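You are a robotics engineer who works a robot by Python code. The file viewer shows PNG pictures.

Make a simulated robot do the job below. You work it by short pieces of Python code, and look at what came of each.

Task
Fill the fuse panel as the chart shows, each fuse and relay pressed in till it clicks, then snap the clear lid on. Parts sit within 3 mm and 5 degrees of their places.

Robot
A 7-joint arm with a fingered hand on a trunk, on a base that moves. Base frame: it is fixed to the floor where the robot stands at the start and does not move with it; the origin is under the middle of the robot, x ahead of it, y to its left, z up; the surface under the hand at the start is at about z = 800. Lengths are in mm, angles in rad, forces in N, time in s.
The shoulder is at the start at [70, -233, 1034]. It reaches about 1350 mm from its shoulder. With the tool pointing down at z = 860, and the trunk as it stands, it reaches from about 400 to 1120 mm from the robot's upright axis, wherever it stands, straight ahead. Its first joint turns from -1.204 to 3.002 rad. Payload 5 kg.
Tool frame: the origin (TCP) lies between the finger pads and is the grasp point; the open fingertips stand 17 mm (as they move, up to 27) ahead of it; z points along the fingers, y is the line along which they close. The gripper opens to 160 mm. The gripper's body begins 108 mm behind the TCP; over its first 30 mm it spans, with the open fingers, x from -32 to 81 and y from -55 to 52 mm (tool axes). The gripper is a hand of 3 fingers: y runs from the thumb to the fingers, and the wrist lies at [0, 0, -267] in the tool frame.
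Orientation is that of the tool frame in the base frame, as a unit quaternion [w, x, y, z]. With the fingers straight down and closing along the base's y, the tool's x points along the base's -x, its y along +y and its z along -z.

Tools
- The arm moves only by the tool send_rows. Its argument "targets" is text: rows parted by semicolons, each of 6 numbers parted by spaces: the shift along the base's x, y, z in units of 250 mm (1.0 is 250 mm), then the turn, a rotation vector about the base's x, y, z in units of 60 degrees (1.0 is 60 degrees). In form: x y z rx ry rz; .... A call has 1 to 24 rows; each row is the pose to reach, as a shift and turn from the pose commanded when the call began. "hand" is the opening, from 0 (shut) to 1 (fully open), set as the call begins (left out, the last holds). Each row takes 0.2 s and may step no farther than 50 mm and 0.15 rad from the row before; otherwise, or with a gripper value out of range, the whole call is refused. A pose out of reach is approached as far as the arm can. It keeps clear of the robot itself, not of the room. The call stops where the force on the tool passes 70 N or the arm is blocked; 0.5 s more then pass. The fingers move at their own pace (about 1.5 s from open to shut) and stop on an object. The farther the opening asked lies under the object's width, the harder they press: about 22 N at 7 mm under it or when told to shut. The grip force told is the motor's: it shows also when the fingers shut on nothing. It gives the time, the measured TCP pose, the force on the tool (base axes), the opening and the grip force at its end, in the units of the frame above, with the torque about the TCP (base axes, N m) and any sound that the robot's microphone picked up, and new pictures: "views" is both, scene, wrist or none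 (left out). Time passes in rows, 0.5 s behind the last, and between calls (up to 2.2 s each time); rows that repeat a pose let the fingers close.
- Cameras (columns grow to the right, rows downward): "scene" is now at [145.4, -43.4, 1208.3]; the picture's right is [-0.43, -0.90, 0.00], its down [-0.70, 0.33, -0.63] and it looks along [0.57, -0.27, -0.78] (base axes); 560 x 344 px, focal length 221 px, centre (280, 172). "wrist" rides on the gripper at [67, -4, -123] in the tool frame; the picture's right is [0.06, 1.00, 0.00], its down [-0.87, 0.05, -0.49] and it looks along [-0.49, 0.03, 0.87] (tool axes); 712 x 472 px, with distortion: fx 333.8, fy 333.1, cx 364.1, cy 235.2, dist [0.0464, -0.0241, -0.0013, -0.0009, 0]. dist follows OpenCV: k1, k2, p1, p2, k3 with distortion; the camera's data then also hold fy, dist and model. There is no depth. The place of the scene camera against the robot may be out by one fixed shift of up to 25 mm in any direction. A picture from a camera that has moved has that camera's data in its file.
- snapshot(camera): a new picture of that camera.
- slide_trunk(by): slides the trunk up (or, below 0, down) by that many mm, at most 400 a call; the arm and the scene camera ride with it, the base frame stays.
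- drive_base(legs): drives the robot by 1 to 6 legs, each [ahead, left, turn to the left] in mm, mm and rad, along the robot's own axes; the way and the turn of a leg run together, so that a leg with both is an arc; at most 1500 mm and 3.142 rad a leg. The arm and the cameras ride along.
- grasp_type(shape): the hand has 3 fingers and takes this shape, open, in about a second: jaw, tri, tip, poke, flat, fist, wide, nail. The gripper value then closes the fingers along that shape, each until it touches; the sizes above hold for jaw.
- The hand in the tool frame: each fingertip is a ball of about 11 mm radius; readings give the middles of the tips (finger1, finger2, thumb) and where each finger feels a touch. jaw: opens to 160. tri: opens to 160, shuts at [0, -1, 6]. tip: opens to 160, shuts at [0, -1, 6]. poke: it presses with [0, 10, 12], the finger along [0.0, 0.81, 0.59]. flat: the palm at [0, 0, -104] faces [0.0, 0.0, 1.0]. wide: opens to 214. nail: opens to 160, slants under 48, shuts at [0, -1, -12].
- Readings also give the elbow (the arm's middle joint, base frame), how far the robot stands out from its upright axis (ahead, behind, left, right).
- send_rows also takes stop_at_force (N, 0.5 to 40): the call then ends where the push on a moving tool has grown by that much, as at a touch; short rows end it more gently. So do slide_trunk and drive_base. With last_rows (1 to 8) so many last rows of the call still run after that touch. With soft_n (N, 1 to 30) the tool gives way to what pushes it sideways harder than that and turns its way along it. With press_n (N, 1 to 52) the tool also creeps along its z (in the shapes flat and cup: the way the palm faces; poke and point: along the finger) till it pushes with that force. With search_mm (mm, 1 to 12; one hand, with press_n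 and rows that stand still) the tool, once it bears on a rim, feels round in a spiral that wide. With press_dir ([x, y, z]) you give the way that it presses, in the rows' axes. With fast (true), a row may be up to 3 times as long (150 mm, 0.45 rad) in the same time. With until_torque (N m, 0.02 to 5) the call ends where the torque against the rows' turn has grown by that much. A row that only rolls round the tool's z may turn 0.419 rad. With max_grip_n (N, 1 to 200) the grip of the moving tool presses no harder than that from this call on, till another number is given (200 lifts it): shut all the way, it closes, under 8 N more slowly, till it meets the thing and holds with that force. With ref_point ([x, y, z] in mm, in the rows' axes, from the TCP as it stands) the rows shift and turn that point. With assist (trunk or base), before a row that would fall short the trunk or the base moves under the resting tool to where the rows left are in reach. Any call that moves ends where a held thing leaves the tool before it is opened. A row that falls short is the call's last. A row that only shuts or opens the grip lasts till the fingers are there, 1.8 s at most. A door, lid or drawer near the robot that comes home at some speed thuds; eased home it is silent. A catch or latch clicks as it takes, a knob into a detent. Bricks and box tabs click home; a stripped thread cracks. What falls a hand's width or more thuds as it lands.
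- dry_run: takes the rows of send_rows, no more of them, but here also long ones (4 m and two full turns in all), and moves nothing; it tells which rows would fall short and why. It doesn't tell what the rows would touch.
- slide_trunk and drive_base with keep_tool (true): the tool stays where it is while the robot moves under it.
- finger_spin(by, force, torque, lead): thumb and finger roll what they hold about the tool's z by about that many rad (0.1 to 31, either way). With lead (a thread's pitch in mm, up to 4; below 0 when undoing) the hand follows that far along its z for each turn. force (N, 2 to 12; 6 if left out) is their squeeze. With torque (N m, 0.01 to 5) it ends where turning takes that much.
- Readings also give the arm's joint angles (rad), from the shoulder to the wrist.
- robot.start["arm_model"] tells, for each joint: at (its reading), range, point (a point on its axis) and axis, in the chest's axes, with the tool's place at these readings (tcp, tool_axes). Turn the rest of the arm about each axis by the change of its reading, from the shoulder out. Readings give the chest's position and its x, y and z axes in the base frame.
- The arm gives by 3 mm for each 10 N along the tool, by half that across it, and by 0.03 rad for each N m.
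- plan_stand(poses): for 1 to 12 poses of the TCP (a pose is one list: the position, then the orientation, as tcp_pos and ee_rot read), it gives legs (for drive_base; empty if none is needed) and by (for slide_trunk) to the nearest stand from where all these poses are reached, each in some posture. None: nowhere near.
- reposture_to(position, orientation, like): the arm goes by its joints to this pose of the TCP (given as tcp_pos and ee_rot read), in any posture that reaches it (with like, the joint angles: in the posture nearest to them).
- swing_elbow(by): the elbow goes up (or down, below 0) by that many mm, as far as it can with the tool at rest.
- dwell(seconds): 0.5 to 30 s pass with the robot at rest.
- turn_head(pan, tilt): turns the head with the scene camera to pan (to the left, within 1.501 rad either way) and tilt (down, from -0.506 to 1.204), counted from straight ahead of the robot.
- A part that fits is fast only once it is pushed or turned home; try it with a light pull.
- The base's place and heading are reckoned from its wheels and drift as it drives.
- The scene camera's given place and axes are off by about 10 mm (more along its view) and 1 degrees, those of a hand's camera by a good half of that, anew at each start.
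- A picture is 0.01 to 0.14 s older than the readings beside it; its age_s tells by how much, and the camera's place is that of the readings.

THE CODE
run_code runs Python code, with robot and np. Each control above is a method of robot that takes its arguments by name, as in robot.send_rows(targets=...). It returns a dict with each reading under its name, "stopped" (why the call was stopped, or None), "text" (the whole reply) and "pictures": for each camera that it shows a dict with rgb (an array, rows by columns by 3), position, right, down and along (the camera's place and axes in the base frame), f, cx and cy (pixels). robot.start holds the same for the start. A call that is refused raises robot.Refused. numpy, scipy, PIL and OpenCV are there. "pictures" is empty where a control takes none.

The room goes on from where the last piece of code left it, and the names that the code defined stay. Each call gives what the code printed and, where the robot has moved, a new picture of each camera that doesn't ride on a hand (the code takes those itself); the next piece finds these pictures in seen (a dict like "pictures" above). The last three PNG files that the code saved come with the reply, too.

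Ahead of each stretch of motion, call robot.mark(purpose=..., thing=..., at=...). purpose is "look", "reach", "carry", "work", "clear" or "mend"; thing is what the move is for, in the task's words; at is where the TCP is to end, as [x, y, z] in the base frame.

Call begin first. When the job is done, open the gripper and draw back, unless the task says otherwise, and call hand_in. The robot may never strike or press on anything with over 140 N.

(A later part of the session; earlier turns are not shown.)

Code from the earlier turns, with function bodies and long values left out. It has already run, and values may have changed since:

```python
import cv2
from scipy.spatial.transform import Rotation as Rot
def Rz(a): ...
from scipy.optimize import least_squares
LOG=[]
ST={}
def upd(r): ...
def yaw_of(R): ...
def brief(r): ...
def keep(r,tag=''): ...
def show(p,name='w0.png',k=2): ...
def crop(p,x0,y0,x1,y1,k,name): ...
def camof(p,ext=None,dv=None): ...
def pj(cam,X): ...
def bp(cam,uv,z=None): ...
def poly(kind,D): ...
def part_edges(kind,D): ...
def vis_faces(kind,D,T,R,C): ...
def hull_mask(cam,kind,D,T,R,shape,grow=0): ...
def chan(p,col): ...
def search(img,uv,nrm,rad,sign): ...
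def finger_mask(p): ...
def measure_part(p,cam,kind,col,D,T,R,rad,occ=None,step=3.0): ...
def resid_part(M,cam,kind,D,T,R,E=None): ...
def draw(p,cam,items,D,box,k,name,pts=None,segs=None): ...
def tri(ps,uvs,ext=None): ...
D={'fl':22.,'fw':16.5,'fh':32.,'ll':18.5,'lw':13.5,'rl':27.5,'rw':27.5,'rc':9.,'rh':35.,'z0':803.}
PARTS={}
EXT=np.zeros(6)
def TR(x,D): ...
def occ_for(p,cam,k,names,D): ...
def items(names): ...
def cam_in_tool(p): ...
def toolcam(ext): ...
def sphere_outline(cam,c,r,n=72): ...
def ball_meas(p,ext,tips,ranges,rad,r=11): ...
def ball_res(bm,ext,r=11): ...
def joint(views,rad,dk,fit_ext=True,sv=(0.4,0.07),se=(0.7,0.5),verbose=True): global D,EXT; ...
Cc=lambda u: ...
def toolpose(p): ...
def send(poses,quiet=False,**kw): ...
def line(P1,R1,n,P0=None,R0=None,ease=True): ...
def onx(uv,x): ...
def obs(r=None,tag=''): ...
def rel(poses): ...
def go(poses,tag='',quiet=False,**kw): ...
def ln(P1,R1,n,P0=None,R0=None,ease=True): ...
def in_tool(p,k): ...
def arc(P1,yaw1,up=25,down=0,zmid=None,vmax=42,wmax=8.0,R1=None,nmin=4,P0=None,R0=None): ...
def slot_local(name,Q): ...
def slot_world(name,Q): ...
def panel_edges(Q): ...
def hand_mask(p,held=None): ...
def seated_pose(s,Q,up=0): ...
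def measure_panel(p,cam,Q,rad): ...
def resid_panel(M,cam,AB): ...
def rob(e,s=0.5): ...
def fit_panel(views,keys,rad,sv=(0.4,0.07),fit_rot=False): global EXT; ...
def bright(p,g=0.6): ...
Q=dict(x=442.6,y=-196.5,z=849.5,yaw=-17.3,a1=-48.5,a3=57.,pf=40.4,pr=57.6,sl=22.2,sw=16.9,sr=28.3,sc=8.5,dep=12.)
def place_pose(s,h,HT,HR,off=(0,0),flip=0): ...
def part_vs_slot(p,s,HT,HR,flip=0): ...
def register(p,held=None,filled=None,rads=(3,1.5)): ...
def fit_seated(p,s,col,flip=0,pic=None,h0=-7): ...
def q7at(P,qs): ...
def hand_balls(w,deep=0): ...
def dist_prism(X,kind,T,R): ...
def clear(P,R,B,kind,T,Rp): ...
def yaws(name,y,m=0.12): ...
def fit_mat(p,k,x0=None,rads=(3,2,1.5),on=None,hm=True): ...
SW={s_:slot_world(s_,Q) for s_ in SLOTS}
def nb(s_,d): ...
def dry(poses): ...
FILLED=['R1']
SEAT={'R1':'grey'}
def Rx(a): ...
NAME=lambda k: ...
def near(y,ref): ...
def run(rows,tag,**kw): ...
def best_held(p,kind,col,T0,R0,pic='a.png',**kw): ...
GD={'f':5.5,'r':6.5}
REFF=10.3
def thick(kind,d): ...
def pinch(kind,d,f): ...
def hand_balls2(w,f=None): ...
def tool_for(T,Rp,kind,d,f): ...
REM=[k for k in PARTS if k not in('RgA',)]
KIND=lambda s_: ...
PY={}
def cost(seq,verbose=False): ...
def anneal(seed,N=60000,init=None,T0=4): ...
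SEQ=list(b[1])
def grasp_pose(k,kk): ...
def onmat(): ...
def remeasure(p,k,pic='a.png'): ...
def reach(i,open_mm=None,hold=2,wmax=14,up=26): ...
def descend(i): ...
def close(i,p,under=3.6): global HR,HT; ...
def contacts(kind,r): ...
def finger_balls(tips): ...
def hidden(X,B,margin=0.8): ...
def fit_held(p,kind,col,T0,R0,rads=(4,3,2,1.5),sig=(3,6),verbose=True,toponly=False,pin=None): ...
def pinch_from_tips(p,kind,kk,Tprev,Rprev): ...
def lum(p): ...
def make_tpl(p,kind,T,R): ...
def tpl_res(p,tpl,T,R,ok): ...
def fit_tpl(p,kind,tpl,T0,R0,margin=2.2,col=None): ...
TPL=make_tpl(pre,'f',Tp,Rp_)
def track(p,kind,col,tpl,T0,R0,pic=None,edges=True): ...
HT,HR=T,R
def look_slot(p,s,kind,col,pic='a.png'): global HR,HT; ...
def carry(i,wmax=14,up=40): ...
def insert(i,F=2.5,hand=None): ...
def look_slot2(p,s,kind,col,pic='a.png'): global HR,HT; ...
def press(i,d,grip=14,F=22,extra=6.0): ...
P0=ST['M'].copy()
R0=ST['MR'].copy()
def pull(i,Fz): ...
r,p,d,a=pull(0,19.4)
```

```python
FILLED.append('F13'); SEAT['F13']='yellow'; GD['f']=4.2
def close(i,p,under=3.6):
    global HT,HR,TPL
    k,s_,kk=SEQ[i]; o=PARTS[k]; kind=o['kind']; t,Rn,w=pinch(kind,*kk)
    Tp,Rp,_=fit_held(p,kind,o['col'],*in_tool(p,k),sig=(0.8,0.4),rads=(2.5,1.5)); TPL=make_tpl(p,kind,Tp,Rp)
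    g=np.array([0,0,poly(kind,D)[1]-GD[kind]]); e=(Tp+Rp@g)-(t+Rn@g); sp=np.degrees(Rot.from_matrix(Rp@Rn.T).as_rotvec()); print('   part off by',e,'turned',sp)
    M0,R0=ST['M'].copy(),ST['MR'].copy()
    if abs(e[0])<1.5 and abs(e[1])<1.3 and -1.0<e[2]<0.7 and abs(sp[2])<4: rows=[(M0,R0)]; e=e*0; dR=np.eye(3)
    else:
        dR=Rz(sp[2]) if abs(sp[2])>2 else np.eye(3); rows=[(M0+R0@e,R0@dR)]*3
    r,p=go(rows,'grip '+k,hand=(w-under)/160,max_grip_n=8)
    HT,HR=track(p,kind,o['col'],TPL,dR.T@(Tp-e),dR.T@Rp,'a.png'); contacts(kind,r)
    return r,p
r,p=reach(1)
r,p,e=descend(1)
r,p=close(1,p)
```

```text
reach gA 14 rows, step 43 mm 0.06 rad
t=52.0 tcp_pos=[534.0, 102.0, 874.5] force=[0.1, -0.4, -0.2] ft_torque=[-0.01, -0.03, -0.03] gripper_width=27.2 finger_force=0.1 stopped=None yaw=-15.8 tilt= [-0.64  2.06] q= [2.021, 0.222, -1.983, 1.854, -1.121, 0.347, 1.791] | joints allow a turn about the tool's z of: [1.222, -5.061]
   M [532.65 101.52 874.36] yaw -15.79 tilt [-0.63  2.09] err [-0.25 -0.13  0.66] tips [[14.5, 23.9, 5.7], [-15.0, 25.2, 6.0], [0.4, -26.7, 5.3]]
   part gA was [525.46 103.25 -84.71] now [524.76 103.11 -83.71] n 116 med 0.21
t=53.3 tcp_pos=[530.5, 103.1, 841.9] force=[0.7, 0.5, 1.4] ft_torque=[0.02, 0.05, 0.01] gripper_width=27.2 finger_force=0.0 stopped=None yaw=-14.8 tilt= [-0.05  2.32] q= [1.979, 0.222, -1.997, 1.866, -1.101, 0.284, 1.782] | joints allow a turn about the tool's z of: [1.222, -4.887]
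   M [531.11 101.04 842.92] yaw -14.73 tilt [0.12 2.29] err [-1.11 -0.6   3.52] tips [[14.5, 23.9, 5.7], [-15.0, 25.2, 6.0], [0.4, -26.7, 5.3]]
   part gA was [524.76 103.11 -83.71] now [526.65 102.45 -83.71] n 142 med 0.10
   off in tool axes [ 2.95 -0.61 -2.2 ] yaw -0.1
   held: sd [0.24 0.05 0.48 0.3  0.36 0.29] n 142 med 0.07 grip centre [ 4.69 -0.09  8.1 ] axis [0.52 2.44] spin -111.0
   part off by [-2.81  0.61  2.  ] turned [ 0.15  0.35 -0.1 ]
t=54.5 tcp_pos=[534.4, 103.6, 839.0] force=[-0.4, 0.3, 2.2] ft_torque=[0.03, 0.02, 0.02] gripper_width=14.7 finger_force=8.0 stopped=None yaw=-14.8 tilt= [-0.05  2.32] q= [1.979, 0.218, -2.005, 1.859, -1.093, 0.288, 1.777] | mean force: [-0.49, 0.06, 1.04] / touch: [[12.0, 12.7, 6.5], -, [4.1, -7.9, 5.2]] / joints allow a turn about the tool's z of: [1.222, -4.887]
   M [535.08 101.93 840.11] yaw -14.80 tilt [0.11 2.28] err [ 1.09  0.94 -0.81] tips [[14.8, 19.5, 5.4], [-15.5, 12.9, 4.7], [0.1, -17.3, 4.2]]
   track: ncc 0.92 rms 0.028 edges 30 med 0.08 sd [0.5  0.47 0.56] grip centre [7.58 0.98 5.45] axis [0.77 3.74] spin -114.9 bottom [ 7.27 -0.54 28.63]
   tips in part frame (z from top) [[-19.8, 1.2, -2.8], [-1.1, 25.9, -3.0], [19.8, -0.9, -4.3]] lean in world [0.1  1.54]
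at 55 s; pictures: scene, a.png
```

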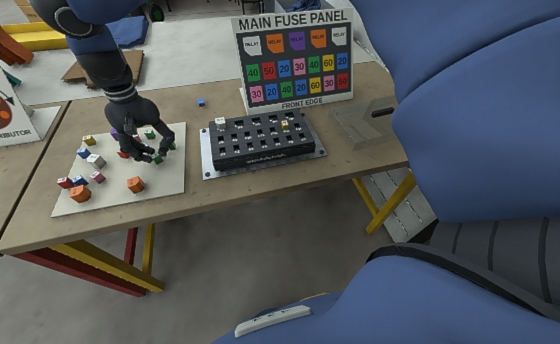

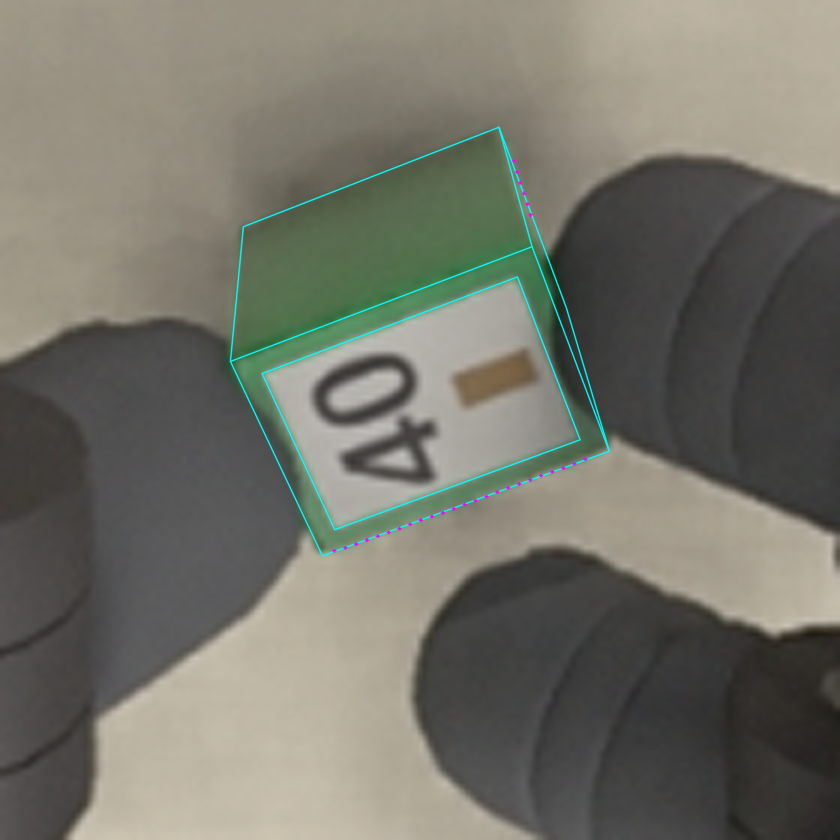

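```python
ZF,ZT=6.1,4.7
r,p=carry(1); contacts('f',r)
r,p,d,a=insert(1)
```

```text
carry gA 12 rows, step 44 mm 0.17 rad
t=57.4 tcp_pos=[438.4, -229.1, 891.2] force=[-0.2, 0.3, 0.4] ft_torque=[0.0, -0.01, -0.02] gripper_width=13.5 finger_force=4.5 stopped=None yaw=48.2 tilt= [-3.51  1.95] q= [2.224, 0.777, -2.224, 2.138, -1.189, 0.358, 0.319] | touch: [[11.9, 11.9, 6.4], -, [4.1, -9.5, 5.5]] / joints allow a turn about the tool's z of: [2.618, -3.316]
   M [ 438.16 -230.23  891.97] yaw 48.17 tilt [-3.6   1.92] err [ 0.64 -1.97 -0.63] tips [[14.8, 19.5, 5.4], [-15.3, 13.8, 5.2], [-0.5, -16.5, 5.3]]
   track: ncc 0.95 rms 0.025 edges 33 med 0.28 sd [0.54 0.45 0.59] grip centre [7.53 0.52 6.  ] axis [0.53 3.48] spin -114.5 bottom [ 7.32 -0.89 29.2 ]
   vs F12 d [ 0.16 -1.77 10.57] ang [-0.11  0.69 -0.16] n 345 dv [ 0.79 -0.53  0.12 -0.05  0.13 -0.03]
   tips in part frame (z from top) [[-20.2, 1.2, -2.4], [-2.6, 26.3, -2.8], [18.8, 0.3, -4.6]] lean in world [ 0.7 -0.1]
t=58.9 tcp_pos=[437.8, -227.0, 878.3] force=[1.2, -0.5, 1.1] ft_torque=[0.01, -0.03, 0.01] gripper_width=13.6 finger_force=5.5 stopped=stopped in row 4: the force on the tool changed by as much as was asked; the commanded pose now lies on the row's line, as far along as the tool got yaw=48.2 tilt= [-3.04  2.03] q= [2.201, 0.78, -2.222, 2.147, -1.175, 0.323, 0.33] | touch: [[12.6, 11.4, 6.5], -, [3.7, -9.3, 5.6]] / joints allow a turn about the tool's z of: [2.618, -3.316] / stopped in row 4: the force on the tool changed by as much as was asked; the commanded pose now lies on the row's line, as far along as the tool got
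   M [ 436.27 -226.77  878.51] yaw 48.22 tilt [-2.94  2.17] err [-0.84  1.2   3.8 ] tips [[14.7, 19.0, 6.0], [-15.3, 13.8, 5.2], [-1.2, -18.7, 5.3]]
   track: ncc 0.94 rms 0.022 edges 0 med 0.00 sd [0.46 0.57 0.53] grip centre [ 7.52 -0.24  5.97] axis [-1.62  3.55] spin -114.3 bottom [ 8.18 -1.68 29.15]
   vs F12 d [ 0.1   0.14 -2.9 ] ang [-1.66  0.84 -0.37] n 376 dv [-0.84  0.15  0.34 -0.09  0.02 -0.05]
at 59 s; pictures: scene, a.png
```

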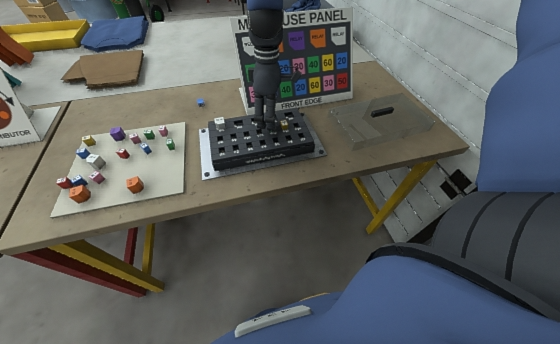

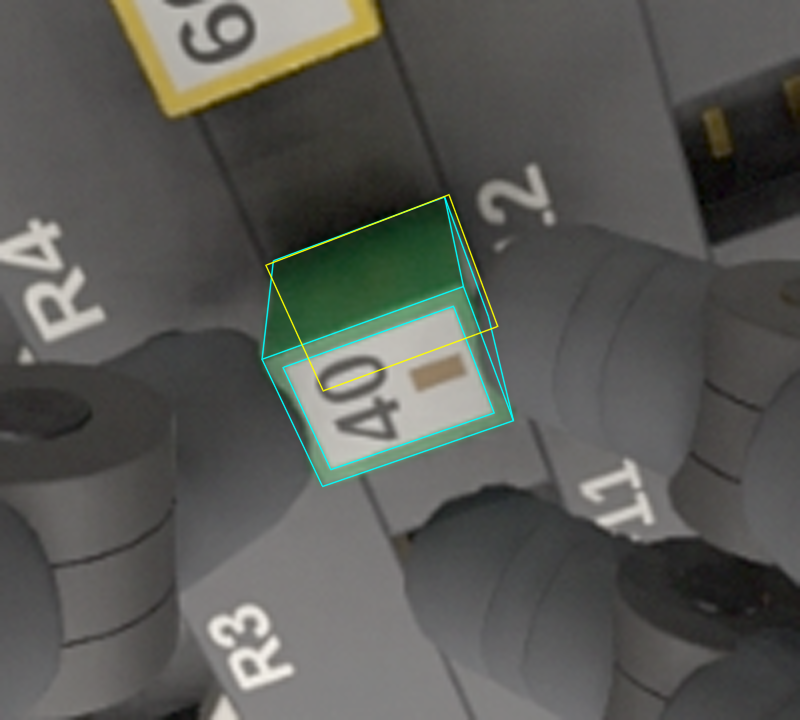

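```python
def finish(i,d,grip=14,extra=8.0):
    k,s_,kk=SEQ[i]
    r,p,d,a=press(i,d,grip=grip,F=24,extra=extra)
    if 'snap' not in str(r.get('heard')): print('NO SNAP'); return False,r,p,d
    r,p,d,a=pull(i,r['force'][2])
    ok=d[2]<-7.5 and not r['stopped']
    if ok: FILLED.append(s_); SEAT[s_]=PARTS[k]['col']
    print('SEATED' if ok else 'CHECK',s_); return ok,r,p,d
ok,r,p,d=finish(1,d)
```

```text
t=60.5 tcp_pos=[439.4, -225.6, 868.5] force=[0.5, -5.4, 16.6] ft_torque=[-0.18, -0.03, -0.01] gripper_width=13.3 finger_force=14.0 stopped=None yaw=48.1 tilt= [-2.94  1.82] q= [2.182, 0.777, -2.222, 2.145, -1.171, 0.302, 0.332] | touch: [[11.9, 12.7, 5.1], -, [1.6, -11.8, 9.5]] / joints allow a turn about the tool's z of: [2.618, -3.316] / heard: snap
   M [ 437.46 -226.7   869.52] yaw 48.28 tilt [-2.68  1.8 ] err [0.26 0.16 6.26] tips [[14.8, 20.2, 5.9], [-14.8, 8.4, 3.1], [-0.1, -14.8, 3.9]]
   track: ncc 0.96 rms 0.027 edges 0 med 0.00 sd [0.83 0.72 0.82] grip centre [7.53 1.48 4.64] axis [-1.25  7.72] spin -114.9 bottom [ 8.04 -1.65 27.66]
   vs F12 d [  0.6    0.34 -10.73] ang [-3.33 -3.38 -0.01] n 358 dv [-0.16 -0.45  0.43 -0.09  0.03  0.1 ]
   tips in part frame (z from top) [[-20.1, 1.2, -3.1], [3.3, 23.0, -1.3], [17.9, 0.2, -5.5]] lean in world [-2.25  4.17]
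t=61.2 tcp_pos=[438.2, -225.7, 870.5] force=[4.5, -2.6, -1.0] ft_torque=[-0.07, -0.06, 0.01] gripper_width=10.9 finger_force=14.2 stopped=None yaw=48.3 tilt= [-2.89  1.97] q= [2.185, 0.782, -2.218, 2.149, -1.175, 0.309, 0.33] | touch: [[11.7, 13.3, 6.0], -, [3.8, -7.7, 4.9]] / joints allow a turn about the tool's z of: [2.618, -3.316]
   M [ 437.61 -226.09  871.05] yaw 48.20 tilt [-2.88  2.07] err [ 0.1   0.65 -8.3 ] tips [[15.1, 21.1, 6.9], [-14.8, 8.4, 3.1], [-0.1, -14.8, 3.9]]
   track: ncc 0.96 rms 0.030 edges 0 med 0.00 sd [0.71 0.64 0.74] grip centre [7.62 1.6  5.71] axis [-1.31  8.48] spin -114.7 bottom [ 8.16 -1.84 28.69]
   vs F12 d [  0.53  -0.14 -10.22] ang [-3.55 -3.83 -0.21] n 354 dv [-0.57 -1.15 -0.06 -0.05  0.05 -0.05]
SEATED F12
at 61 s; pictures: scene, a.png
```

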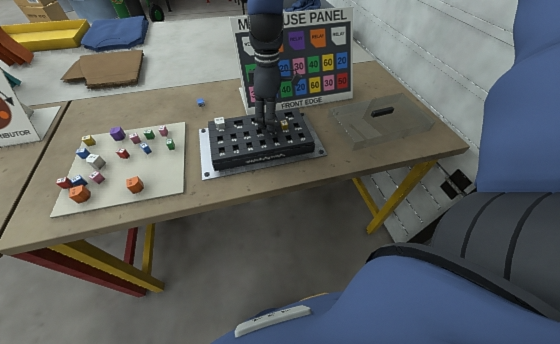

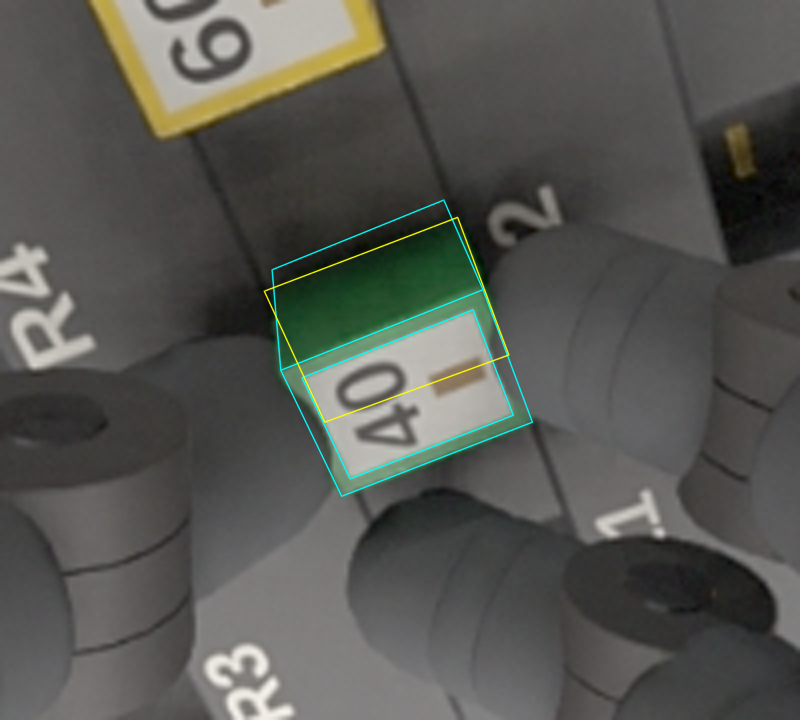

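```python
def check_seated(p,s,pic=None,loose=True):
    kind=KIND(s); col=SEAT[s]; cam=camof(p,EXT,p.get('dv')); T0=slot_world(s,Q); Rq=Rz(Q['yaw']); occ=hand_mask(p,p.get('held'))
    E=part_edges(kind,D); top=np.array(['t' in e[3] for e in E]); EA=np.array([e[0] for e in E]); EB=np.array([e[1] for e in E]); lab=np.array([e[2]=='l' for e in E])
    c=(T0-cam[0])@cam[1]
    if c[2]<60 or abs(c[0]/c[2])>1.0 or abs(c[1]/c[2])>0.66: return None
    for o in FILLED:
        if o!=s and np.linalg.norm(SW[o][:2]-cam[0][:2])<np.linalg.norm(T0[:2]-cam[0][:2]) and np.linalg.norm(SW[o]-T0)<70:
            To,Ro=seated_pose(o,Q); pl,h=poly(KIND(o),D); m=np.zeros(occ.shape,np.uint8)
            V=np.r_[np.c_[pl,np.full(len(pl),10)],np.c_[pl,np.full(len(pl),h)]]@Ro.T+To
            if ((V-cam[0])@cam[1][:,2]).min()>30: cv2.fillConvexPoly(m,cv2.convexHull(np.clip(pj(cam,V),-3000,3000).round().astype(np.int32)),1); occ=occ|(cv2.dilate(m,np.ones((5,5),np.uint8))>0)
    def pose(x):
        R=Rq@Rot.from_rotvec(np.radians(x[3:6])).as_matrix(); return T0+Rq@x[:3]+[0,0,5]-R@[0,0,5],R
    x=np.array([0,0,-10,0,0,0.])
    for rad in (4,2.5,1.5):
        M=measure_part(p,cam,kind,col,D,*pose(x),rad,occ,2.0); i=M[:,0].astype(int); z=EA[i,2]+(EB[i,2]-EA[i,2])*M[:,1]; M=M[z>12]
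        if len(M)<30: return None
        L=lab[M[:,0].astype(int)]
        s_=least_squares(lambda x: np.r_[rob(resid_part(M,cam,kind,D,*pose(x),(EA,EB))-0.1*L),x[:2]/0.35,x[3:]/4],x); x=s_.x
    sd=np.sqrt(np.diag(np.linalg.inv(s_.jac.T@s_.jac))); e=resid_part(M,cam,kind,D,*pose(x))
    print('   seated',s,'depth %.1f (%.1f)'%(x[2],sd[2]),'xy',x[:2],'ang',x[3:],'sd',sd[3:],'n',len(M),'med %.2f'%np.median(np.abs(e)))
    if pic:
        u=pj(cam,T0+[0,0,12])[0]; draw(bright(p),cam,[(kind,*pose(x))],D,(u[0]-70,u[1]-70,u[0]+70,u[1]+70),6,pic,M[:,4:6])
    return x
for q in [q for q in LOG if q['tag'] in('carry gA','in F12','pull F12')]:
    for s_ in ('F13','R1'): check_seated(q,s_,'b.png' if s_=='F13' else None)
```

```text
seated F13 depth -8.5 (0.6) xy [-0.14  0.13] ang [-2.27  0.05  0.09] sd [0.77 0.77 0.39] n 129 med 0.23
   seated R1 depth -9.4 (0.3) xy [ 0.1  -0.01] ang [-0.99 -2.79 -0.34] sd [0.4  0.51 0.76] n 80 med 0.10
   seated F13 depth -8.6 (0.6) xy [-0.02  0.04] ang [ 1.6  -0.35  0.8 ] sd [0.85 0.78 0.47] n 84 med 0.19
   seated R1 depth -9.4 (0.2) xy [ 0.12 -0.04] ang [-1.2  -2.87 -0.25] sd [0.36 0.47 0.74] n 84 med 0.11
   seated F13 depth -8.7 (0.5) xy [0.03 0.05] ang [ 1.5  -0.32  0.82] sd [0.84 0.73 0.45] n 92 med 0.22
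   seated R1 depth -9.6 (0.2) xy [ 0.2  -0.04] ang [-1.27 -2.81 -0.02] sd [0.32 0.44 0.71] n 86 med 0.08
at 61 s; pictures: b.png
```

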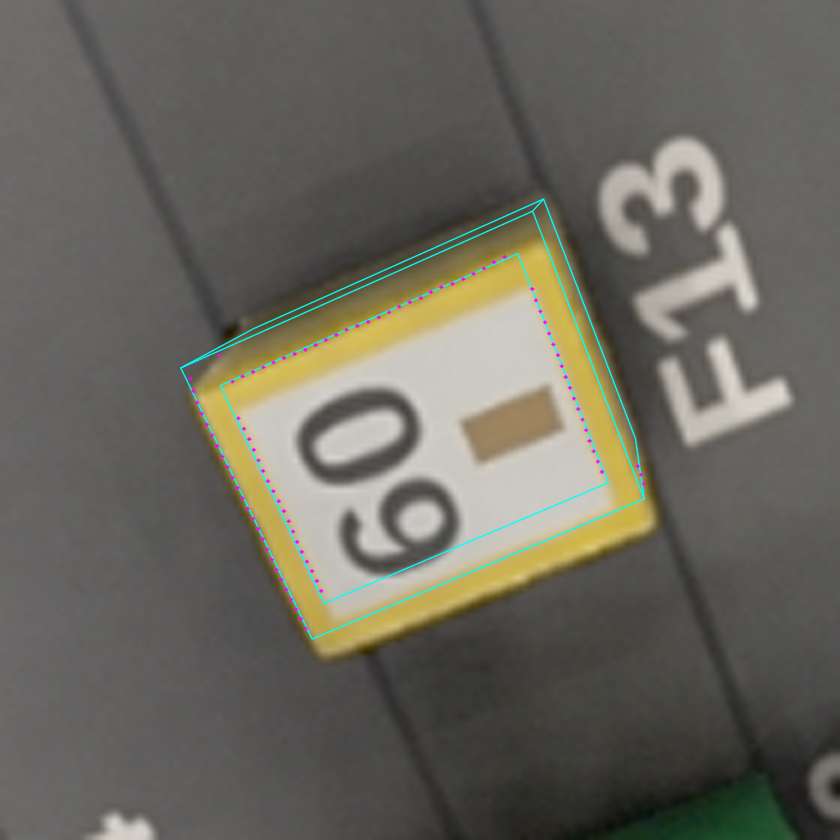

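```python
Rq=Rz(Q['yaw']); w=pinch('f',90,1)[2]
robot.mark(purpose='work',thing='green 40 A fuse in F12 (set upright)',at=ST['M'].tolist())
P0=ST['M'].copy(); R0=ST['MR'].copy()
r,p=go([(P0+Rq@[0.6,-1.0,0],R0)]*2,'upright F12',hand=(w-3.6)/160,max_grip_n=6); d,a=look_slot2(p,'F12','f','green'); contacts('f',r)
```

```text
t=62.1 tcp_pos=[439.2, -226.4, 872.5] force=[1.3, 0.2, -0.5] ft_torque=[0.02, -0.01, 0.0] gripper_width=12.5 finger_force=0.0 stopped=None yaw=48.2 tilt= [-2.93  2.07] q= [2.185, 0.784, -2.218, 2.147, -1.175, 0.311, 0.326] | touch: [[11.1, 13.9, 5.8], -, [4.3, -8.1, 6.1]] / joints allow a turn about the tool's z of: [2.618, -3.316]
   M [ 439.65 -226.76  869.6 ] yaw 48.20 tilt [-2.81  2.18] err [ 2.    1.47 -0.96] tips [[15.0, 23.1, 8.2], [-15.0, 9.0, 2.9], [-0.9, -17.5, 4.7]]
   track: ncc 0.98 rms 0.029 edges 0 med 0.00 sd [0.27 0.51 0.41] grip centre [7.13 1.78 6.87] axis [-0.51  7.88] spin -114.8 bottom [ 7.33 -1.41 29.89]
   vs F12 d [  2.04   1.28 -13.91] ang [-2.57 -3.62 -0.09] n 198 dv [ 0.15 -1.15  1.05  0.07  0.   -0.02]
   tips in part frame (z from top) [[-22.6, 1.7, -2.7], [3.2, 22.8, 0.9], [21.0, -0.8, -4.6]] lean in world [-2.7   3.52]
at 62 s; pictures: scene, a.png
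```

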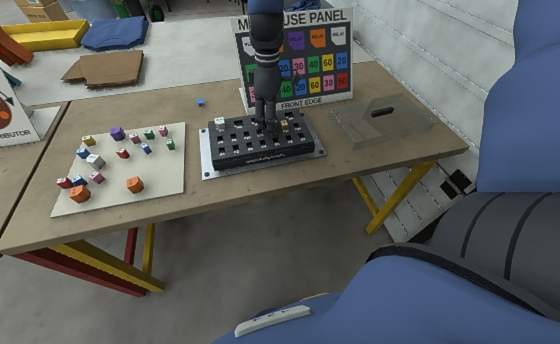

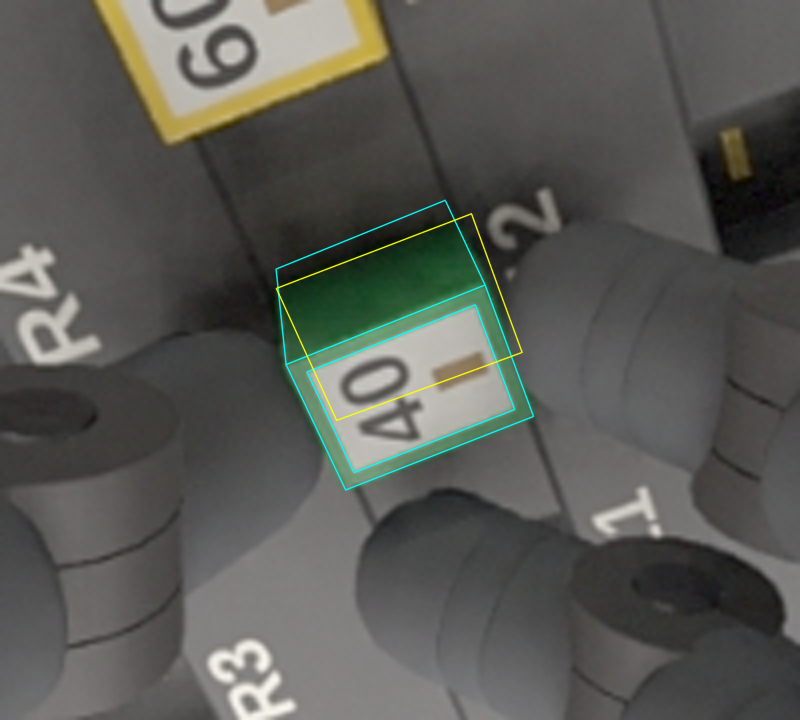

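```python
def register(p,held=None,filled=None):
    "fit this picture's pose to the panel"
    if held is not None: p['held']=held
    p['filled']=list(FILLED) if filled is None else filled; AB=panel_edges(Q); best=None
    C,R=camof(p); d0=R.T@(p['P']-p['M'])
    for init in (d0*0.5,d0*0,d0):
        dv=np.r_[init,0,0,0]
        for rad in (6,3,1.5):
            M=measure_panel(p,camof(p,EXT,dv),Q,rad)
            if len(M)<15: break
            s=least_squares(lambda x: np.r_[rob(resid_panel(M,camof(p,EXT,x),AB),0.5 if rad<4 else 1.5),(x-np.r_[d0*0.5,0,0,0])/np.repeat([1.0,0.1],3)],dv); dv=s.x
        sc_=(np.abs(resid_panel(M,camof(p,EXT,dv),AB))<0.5).sum() if len(M) else 0
        if best is None or sc_>best[0]: best=(sc_,dv,M)
    _,dv,M=best; p['dv']=dv; p['npanel']=best[0]
    C,R=camof(p,EXT,dv); tc=toolcam(EXT); ST['MR']=R@tc[1].T; ST['M']=C-ST['MR']@tc[0]
    return M
p=obs(None,'rest F12'); d,a=look_slot2(p,'F12','f','green'); print(p['npanel'],ST['M'])
for q in LOG:
    if 'dv' in q and 'M' in q:
        C,R=camof(q,EXT,q['dv']); tc=toolcam(EXT); Mt=C-R@tc[1].T@tc[0]; print('%-12s'%q['tag'],'cam-true',q['M']-Mt,'tcp-true',q['P']-Mt)
```

```text
track: ncc 0.99 rms 0.029 edges 0 med 0.00 sd [0.27 0.51 0.41] grip centre [7.12 1.79 6.89] axis [-0.48  7.84] spin -114.8 bottom [ 7.31 -1.39 29.9 ]
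   vs F12 d [  0.36   0.25 -10.72] ang [-2.38 -3.53 -0.05] n 353 dv [ 1.16 -1.32 -2.52 -0.04  0.13 -0.01]
265 [ 437.16 -227.72  871.27]
at RgA       cam-true [ 0.04 -0.15  0.46] tcp-true [1.61 0.13 0.1 ]
over panel   cam-true [-0.05 -0.25  0.12] tcp-true [ 0.96  1.64 -0.24]
hover R1     cam-true [-0.62  0.02 -0.12] tcp-true [ 0.25  1.14 -0.69]
in R1        cam-true [ 0.77 -0.37  0.1 ] tcp-true [0.15 0.46 0.22]
press R1     cam-true [-0.25  0.25  0.06] tcp-true [ 0.06  0.95 -0.44]
pull R1      cam-true [ 0.48  0.61 -0.51] tcp-true [-0.22  1.37  0.57]
carry bC     cam-true [ 0.33 -1.24  0.04] tcp-true [0.43 0.6  0.84]
carry yA     cam-true [-1.1  -0.37  0.24] tcp-true [ 1.66 -0.15  0.14]
in F13       cam-true [ 0.9  -1.53  0.16] tcp-true [ 0.52 -0.33 -0.29]
press F13    cam-true [ 0.84 -0.46  0.63] tcp-true [ 0.85  0.45 -0.34]
press more   cam-true [ 0.69  0.31 -0.45] tcp-true [0.4  0.79 0.31]
pull F13     cam-true [ 0.45 -0.19  0.15] tcp-true [ 1.    0.91 -1.23]
carry gA     cam-true [ 1.05 -0.46  0.24] tcp-true [ 1.29  0.67 -0.53]
in F12       cam-true [-0.94  0.1   0.16] tcp-true [ 0.59 -0.13 -0.05]
press F12    cam-true [-0.05  0.04  0.5 ] tcp-true [ 1.89  1.14 -0.52]
pull F12     cam-true [0.24 1.   0.49] tcp-true [ 0.83  1.39 -0.06]
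upright F12  cam-true [0.58 0.37 1.55] tcp-true [0.13 0.73 4.45]
rest F12     cam-true [ 2.49  0.97 -1.68] tcp-true [2.04 1.32 1.23]
at 62 s; pictures: a.png
```

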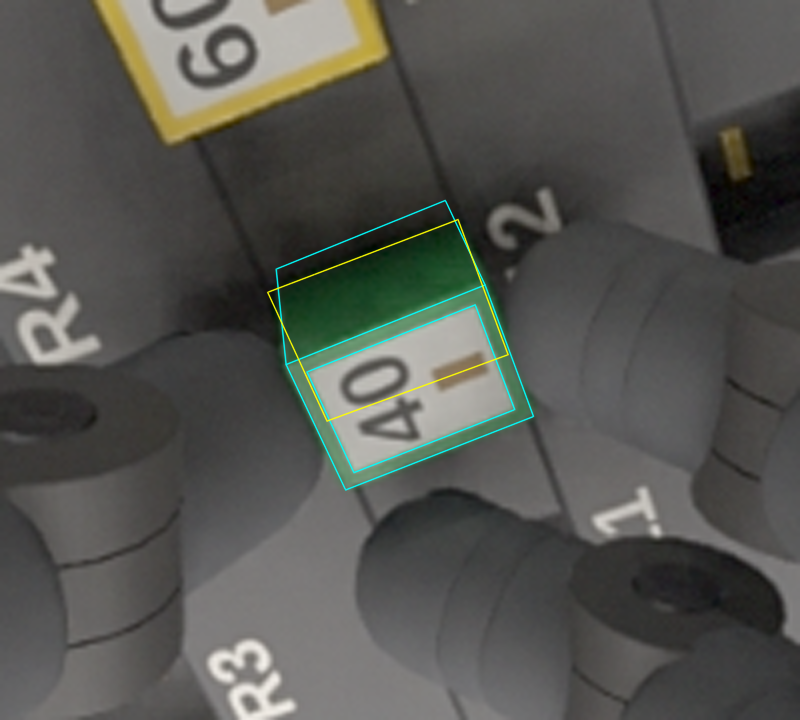

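```python
TB=np.array([0.7,0.6,-0.1])
def obs(r=None,tag=''):
    "log the wrist picture; the tool pose is the mean of both readings"
    p=dict((r if r is not None and 'wrist' in r['pictures'] else robot.snapshot(camera='wrist'))['pictures']['wrist'])
    p['tag']=tag; p['tips']=ST['r']['fingertips']; p['gw']=ST['r']['gripper_width']; p['P']=ST['P']-TB; p['Rq']=ST['R'].copy()
    M,MR=toolpose(p); sh=(p['P']-M)*0.5; p['position']=np.array(p['position'])+sh; p['raw']=(M,p['P'].copy()); p['P']=M+sh
    ST['M'],ST['MR']=M+sh,MR; p['M']=ST['M']; p['MR']=ST['MR']; LOG.append(p); return p
def register(p,held=None,filled=None):
    "fit this picture's pose to the panel"
    if held is not None: p['held']=held
    p['filled']=list(FILLED) if filled is None else filled; AB=panel_edges(Q); best=None
    for init in ([0,0,0],[1.2,0,0],[-1.2,0,0],[0,1.2,0],[0,-1.2,0]):
        dv=np.r_[init,0,0,0].astype(float)
        for rad in (5,2.5,1.5):
            M=measure_panel(p,camof(p,EXT,dv),Q,rad)
            if len(M)<15: break
            s=least_squares(lambda x: np.r_[rob(resid_panel(M,camof(p,EXT,x),AB),0.5 if rad<4 else 1.2),x/np.repeat([0.8,0.1],3)],dv); dv=s.x
        sc_=(np.abs(resid_panel(M,camof(p,EXT,dv),AB))<0.5).sum() if len(M) else 0
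        if best is None or sc_>best[0]: best=(sc_,dv,M)
        if sc_>100 and sc_>0.8*len(M): break
    _,dv,M=best; p['dv']=dv; p['npanel']=best[0]
    C,R=camof(p,EXT,dv); tc=toolcam(EXT); ST['MR']=R@tc[1].T; ST['M']=C-ST['MR']@tc[0]
    return M
def top_off(d,a,kind): 
    h=poly(kind,D)[1]; return d[:2]+h*np.radians([a[1],-a[0]])
P0=ST['M'].copy(); R0=ST['MR'].copy(); print(top_off(d,a,'f'))
r,p=go([(P0+Rq@[2.2,-1.8,0],R0)]*2,'upright F12'); d,a=look_slot2(p,'F12','f','green'); contacts('f',r); print('top off',top_off(d,a,'f'))
```

```text
[-1.33  1.39]
t=62.9 tcp_pos=[440.0, -228.2, 870.7] force=[-0.6, 1.2, -0.7] ft_torque=[0.0, 0.03, 0.01] gripper_width=13.5 finger_force=0.0 stopped=None yaw=48.2 tilt= [-2.93  2.07] q= [2.185, 0.784, -2.218, 2.142, -1.176, 0.312, 0.323] | touch: [[11.7, 14.9, 6.3], -, [5.5, -5.7, 4.0]] / joints allow a turn about the tool's z of: [2.618, -3.316]
   M [ 439.09 -228.91  870.98] yaw 48.14 tilt [-3.01  2.17] err [ 0.36  1.18 -0.29] tips [[15.0, 23.1, 8.2], [-15.0, 9.0, 2.9], [-0.1, -15.8, 3.6]]
   track: ncc 0.97 rms 0.029 edges 0 med 0.00 sd [0.37 0.51 0.48] grip centre [7.24 3.31 6.84] axis [-0.71  6.79] spin -114.7 bottom [ 7.52  0.56 29.92]
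   vs F12 d [  0.33  -0.14 -10.12] ang [-2.15 -2.36 -0.14] n 349 dv [-0.05 -0.42 -0.93 -0.13  0.09 -0.04]
   tips in part frame (z from top) [[-21.2, 1.2, -3.3], [4.5, 22.3, 0.7], [20.7, -1.4, -3.2]] lean in world [-1.62  2.75]
top off [-0.8   0.89]
at 63 s; pictures: scene, a.png
```

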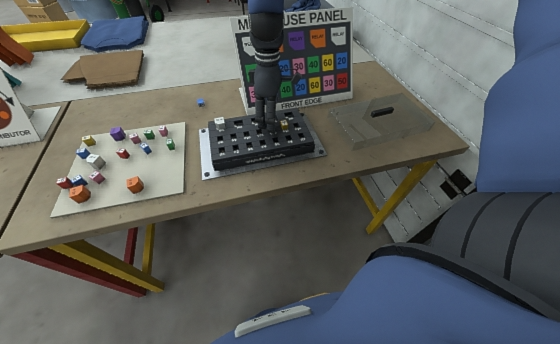

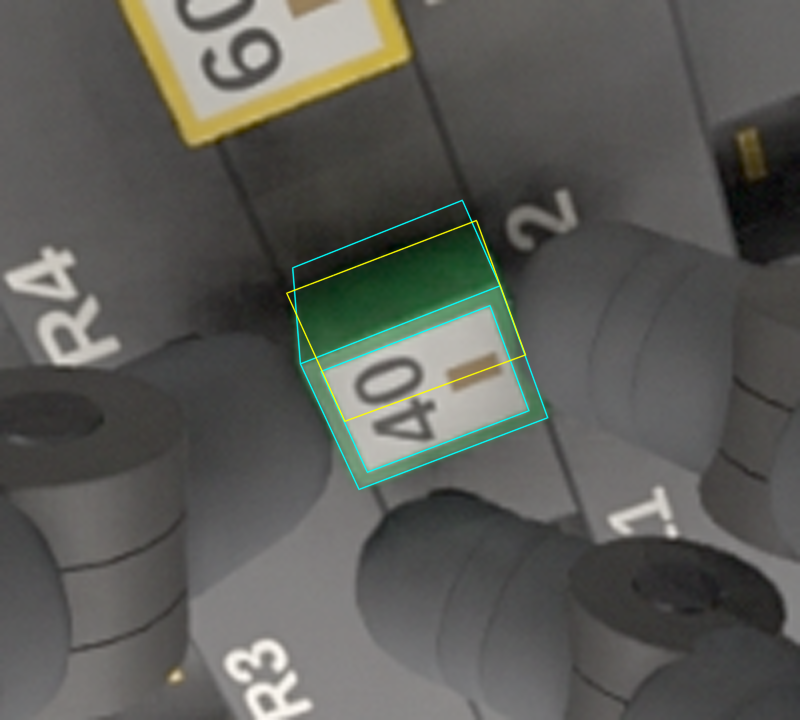

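```python
r,p=reach(2)
r,p,e=descend(2)
r,p=close(2,p)
```

```text
reach bA 13 rows, step 46 mm 0.19 rad
t=66.2 tcp_pos=[592.5, 117.3, 874.0] force=[0.4, 0.5, -1.0] ft_torque=[0.08, -0.01, 0.03] gripper_width=27.0 finger_force=0.0 stopped=None yaw=127.9 tilt= [-1.69 -0.32] q= [2.094, 0.087, -2.143, 1.682, -1.011, 0.485, -0.766] | joints allow a turn about the tool's z of: [3.84, -2.443]
   M [591.29 116.88 874.28] yaw 127.86 tilt [-1.66 -0.32] err [1.54 1.49 1.25] tips [[15.6, 25.7, 7.5], [-14.9, 25.0, 5.8], [0.2, -26.1, 5.3]]
   part bA was [585.55 121.71  16.76] now [586.06 124.54  17.63] n 137 med 0.13
t=67.4 tcp_pos=[589.9, 117.2, 837.2] force=[0.7, 0.6, 0.2] ft_torque=[-0.01, 0.02, 0.03] gripper_width=27.0 finger_force=0.0 stopped=None yaw=128.4 tilt= [-1.43 -0.58] q= [2.058, 0.077, -2.169, 1.686, -0.981, 0.442, -0.764] | joints allow a turn about the tool's z of: [3.84, -2.443]
   M [589.46 116.64 837.37] yaw 128.40 tilt [-1.37 -0.54] err [-0.89 -1.65 -1.35] tips [[15.6, 25.7, 7.5], [-14.9, 25.0, 5.8], [0.2, -26.1, 5.3]]
   part bA was [586.06 124.54  17.63] now [586.09 123.76  17.52] n 157 med 0.20
   off in tool axes [0.14 1.17 2.69] yaw -0.0
   held: sd [0.23 0.05 0.38 0.23 0.26 0.29] n 158 med 0.07 grip centre [-7.97 -1.81  3.23] axis [-0.49  1.71] spin -69.1
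   part off by [-0.47 -1.11 -2.17] turned [-0.07 -0.19  0.06]
t=68.5 tcp_pos=[590.5, 117.7, 840.2] force=[0.5, -0.9, 0.0] ft_torque=[0.01, -0.03, -0.01] gripper_width=15.1 finger_force=8.6 stopped=None yaw=128.4 tilt= [-1.43 -0.58] q= [2.061, 0.075, -2.168, 1.682, -0.984, 0.445, -0.764] | mean force: [-0.03, -0.13, 0.25] / touch: [-, [-12.0, 13.4, 6.0], [-3.4, -8.3, 5.4]] / joints allow a turn about the tool's z of: [3.84, -2.443]
   M [590.41 118.1  840.45] yaw 128.47 tilt [-1.52 -0.5 ] err [0.33 0.38 0.94] tips [[15.5, 13.2, 3.7], [-15.3, 20.1, 5.6], [-0.1, -17.3, 4.7]]
   track: ncc 0.95 rms 0.024 edges 31 med 0.14 sd [0.33 0.31 0.33] grip centre [-7.43  1.64  4.75] axis [-2.15  5.77] spin -65.7 bottom [-6.56 -0.7  27.85]
   tips in part frame (z from top) [[-1.0, -25.6, -2.8], [-20.0, -0.4, -2.9], [20.2, 1.1, -6.3]] lean in world [-4.34 -1.41]
at 68 s; pictures: scene, a.png
```

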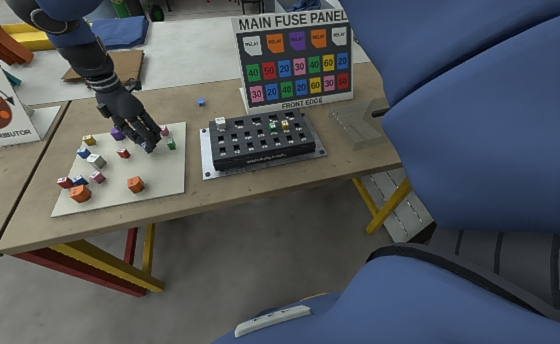

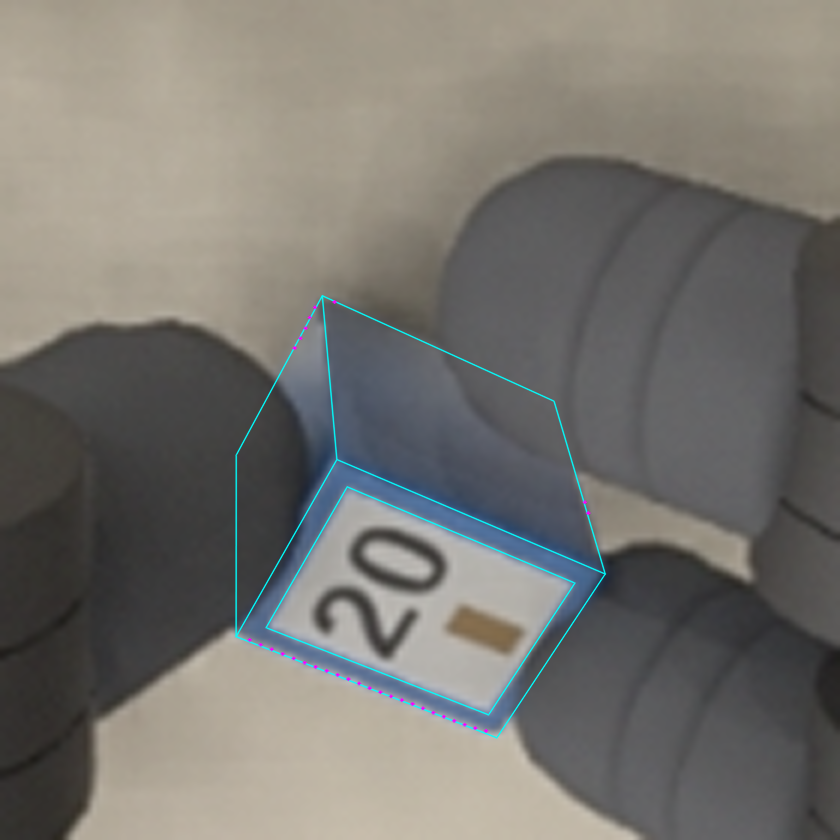

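```python
def pinch(kind,d,f):
    L=thick(kind,d)+2*REFF; dy=np.sqrt(L*L-225-(ZF-ZT)**2)
    n=np.array([15*f,dy,ZF-ZT])/L; C=np.array([7.5*f,0.2,(ZF+ZT)/2])
    up=np.array([0,0,-1.]); up-=n*(n@up); up/=np.linalg.norm(up)
    R=np.stack([np.cross(n,up),n,up],1)@Rz(-d); h=poly(kind,D)[1]
    g=np.array([0,0,h-GD[kind]])
    if kind=='r': g+=[2.0,0,0] if d%180==0 else [0,-2.0,0]
    return C-R@g,R,dy-23
def carry(i,wmax=14,up=40):
    k,s_,kk=SEQ[i]; o=PARTS[k]; kind=o['kind']; g=np.array([0,0,poly(kind,D)[1]-GD[kind]]); t,Rn,w=pinch(kind,*kk)
    rv=Rot.from_matrix(HR@Rn.T).as_rotvec()*[0.35,0.35,0.9]; Re=Rot.from_rotvec(rv).as_matrix()@Rn; c=HT+HR@g; c[1]=0.35*c[1]+0.65*(t+Rn@g)[1]
    P,R=place_pose(s_,13,c-Re@g,Re)
    robot.mark(purpose='carry',thing='%s to %s'%(NAME(k),s_),at=(P-[0,0,22]).tolist())
    if k in REM: REM.remove(k)
    r,p=run(arc(P,PY[s_,kk][0],up=up,down=24,zmid=935,R1=R,wmax=wmax,vmax=46),'carry '+k)
    assert not r['stopped']
    d,a=look_slot(p,s_,kind,o['col']); contacts(kind,r); return r,p
def firm(i,d,a,grip=13,push=2.2):
    k,s_,kk=SEQ[i]; o=PARTS[k]; P0=ST['M'].copy(); R0=ST['MR'].copy(); to=top_off(d,a,o['kind']); print('   top off',to)
    sh=-push*R0[:,1]-Rq@np.r_[0.9*to,0]+[-0.3,-0.3,0]; sh[2]=0; tot=max(d[2]+6.0,0)+2.6
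    rows=[(P0+sh*0.6,R0),(P0+sh-[0,0,tot*0.3],R0),(P0+sh-[0,0,tot*0.7],R0),(P0+sh-[0,0,tot],R0)]
    r,p=go(rows,'firm '+s_,hand=0.0,max_grip_n=grip); d,a=look_slot2(p,s_,o['kind'],o['col']); contacts(o['kind'],r); print('   top off',top_off(d,a,o['kind']))
    return r,p,d,a
r,p=carry(2)
for s_ in FILLED: check_seated(p,s_)
r,p,d,a=insert(2)
assert d[2]<-1.5
r,p,d,a=firm(2,d,a)
```

```text
carry bA 15 rows, step 43 mm 0.07 rad
t=72.0 tcp_pos=[409.5, -314.7, 892.1] force=[-0.4, 0.0, -0.3] ft_torque=[-0.03, -0.01, 0.02] gripper_width=12.2 finger_force=1.9 stopped=None yaw=96.7 tilt= [-3.6  0.6] q= [2.316, 0.906, -2.334, 2.161, -1.241, 0.335, -0.668] | touch: [-, [-12.8, 11.6, 6.5], [-3.3, -8.5, 6.4]] / joints allow a turn about the tool's z of: [3.665, -2.269]
   M [ 408.46 -315.94  892.45] yaw 96.81 tilt [-3.46  0.64] err [-1.32  0.78 -0.42] tips [[15.4, 14.9, 5.3], [-15.6, 20.0, 7.2], [0.2, -19.2, 5.0]]
   track: ncc 0.91 rms 0.022 edges 42 med 0.29 sd [0.25 0.33 0.24] grip centre [-7.22  0.62  5.68] axis [-0.97  3.44] spin -67.1 bottom [-6.83 -0.77 28.87]
   vs F14 d [-1.93 -0.94 11.35] ang [0.22 0.05 1.06] n 307 dv [ 0.97 -1.22 -0.14 -0.14  0.01  0.02]
   tips in part frame (z from top) [[-4.3, -26.4, -3.3], [-21.2, 0.2, -4.4], [21.1, 0.9, -4.8]] lean in world [-0.02 -0.22]
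   seated F13 depth -5.1 (0.6) xy [0.19 0.12] ang [6.36 0.85 1.38] sd [0.87 0.96 1.01] n 73 med 0.17
   seated F12 depth -7.5 (0.4) xy [-0.03  0.02] ang [ 4.39 -1.5   0.09] sd [0.8  0.73 0.92] n 86 med 0.14
t=73.5 tcp_pos=[411.2, -316.0, 878.2] force=[-0.1, -0.2, 0.5] ft_torque=[-0.01, 0.0, -0.03] gripper_width=13.6 finger_force=2.1 stopped=stopped in row 4: the force on the tool changed by as much as was asked; the commanded pose now lies on the row's line, as far along as the tool got yaw=95.8 tilt= [-3.82  0.21] q= [2.286, 0.901, -2.334, 2.155, -1.236, 0.312, -0.651] | touch: [-, [-12.4, 12.5, 6.4], [-4.2, -8.7, 5.2]] / joints allow a turn about the tool's z of: [3.665, -2.269] / stopped in row 4: the force on the tool changed by as much as was asked; the commanded pose now lies on the row's line, as far along as the tool got
   M [ 410.24 -316.65  878.16] yaw 95.69 tilt [-3.61  0.35] err [ 0.63 -0.1   3.83] tips [[15.4, 14.9, 5.3], [-15.4, 20.4, 6.1], [0.3, -18.0, 4.7]]
   track: ncc 0.94 rms 0.019 edges 0 med 0.00 sd [0.28 0.34 0.41] grip centre [-7.55  1.07  2.42] axis [2.57 4.67] spin -66.8 bottom [-8.6  -0.82 25.55]
   vs F14 d [-0.3  1.2  0.5] ang [ 3.51  0.33 -0.32] n 290 dv [ 0.39 -0.47  0.03 -0.08  0.09 -0.08]
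Traceback (most recent call last):
  File "code64", line 28, in <module>
    assert d[2]<-1.5
           ^^^^^^^^^
AssertionError
at 74 s; pictures: scene, a.png
```

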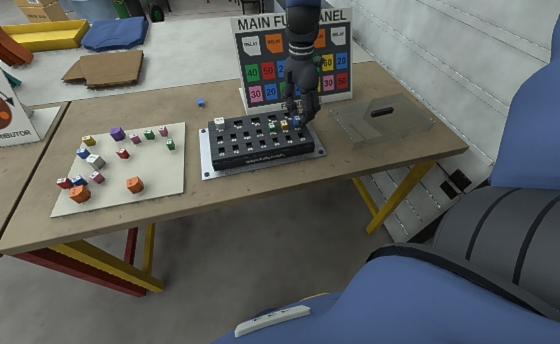

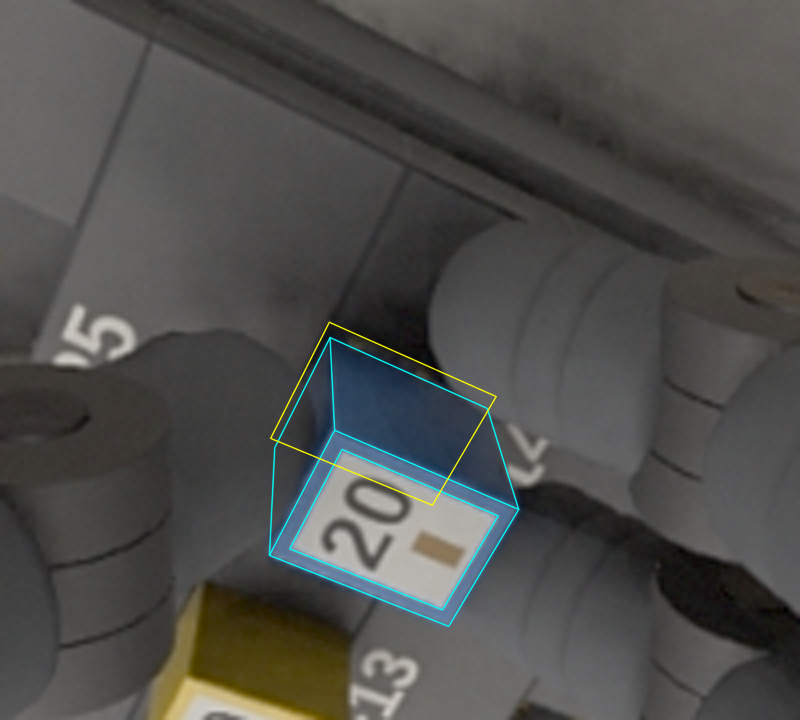

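```python
robot.mark(purpose='mend',thing='blue 20 A fuse into F14',at=(ST['M']+[0,0,3]).tolist())
P,R=place_pose('F14',3.5,HT,HR); P=P-0.6*R[:,1]
r,p=go(ln(P,R,3),'off rim F14',hand=0.0,max_grip_n=6); d,a=look_slot(p,'F14','f','blue'); contacts('f',r)
for s_ in ('F13','F12'): check_seated(p,s_,'b.png' if s_=='F13' else 'c.png')
```

```text
t=74.5 tcp_pos=[412.3, -316.4, 880.9] force=[0.5, 0.3, 0.4] ft_torque=[-0.04, 0.0, -0.01] gripper_width=13.6 finger_force=6.3 stopped=None yaw=96.2 tilt= [-4.13 -3.06] q= [2.286, 0.86, -2.334, 2.154, -1.264, 0.305, -0.637] | touch: [-, [-12.0, 11.6, 6.3], [-4.0, -8.2, 5.0]] / joints allow a turn about the tool's z of: [3.665, -2.269]
   M [ 412.25 -316.57  881.45] yaw 96.27 tilt [-4.21 -2.9 ] err [ 1.68 -0.01  0.01] tips [[15.6, 12.4, 5.4], [-14.2, 19.3, 5.3], [0.0, -16.9, 3.9]]
   track: ncc 0.94 rms 0.019 edges 34 med 0.27 sd [0.25 0.37 0.27] grip centre [-7.41  1.36  1.71] axis [1.84 5.69] spin -65.8 bottom [-8.15 -0.95 24.83]
   vs F14 d [ 1.98 -1.08  4.3 ] ang [ 0.05 -1.25 -0.65] n 267 dv [ 1.14 -1.39 -0.55 -0.13  0.01  0.02]
   tips in part frame (z from top) [[-0.9, -25.7, -6.0], [-19.4, -1.3, -6.2], [19.5, 0.5, -7.9]] lean in world [-1.21  0.33]
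   seated F13 depth -5.1 (0.5) xy [0.06 0.05] ang [6.04 2.17 1.84] sd [0.78 0.9  0.82] n 76 med 0.16
   seated F12 depth -7.7 (0.4) xy [0.01 0.07] ang [ 4.14 -1.59  0.38] sd [0.76 0.71 0.89] n 92 med 0.18
at 74 s; pictures: scene, a.png, b.png, c.png
```

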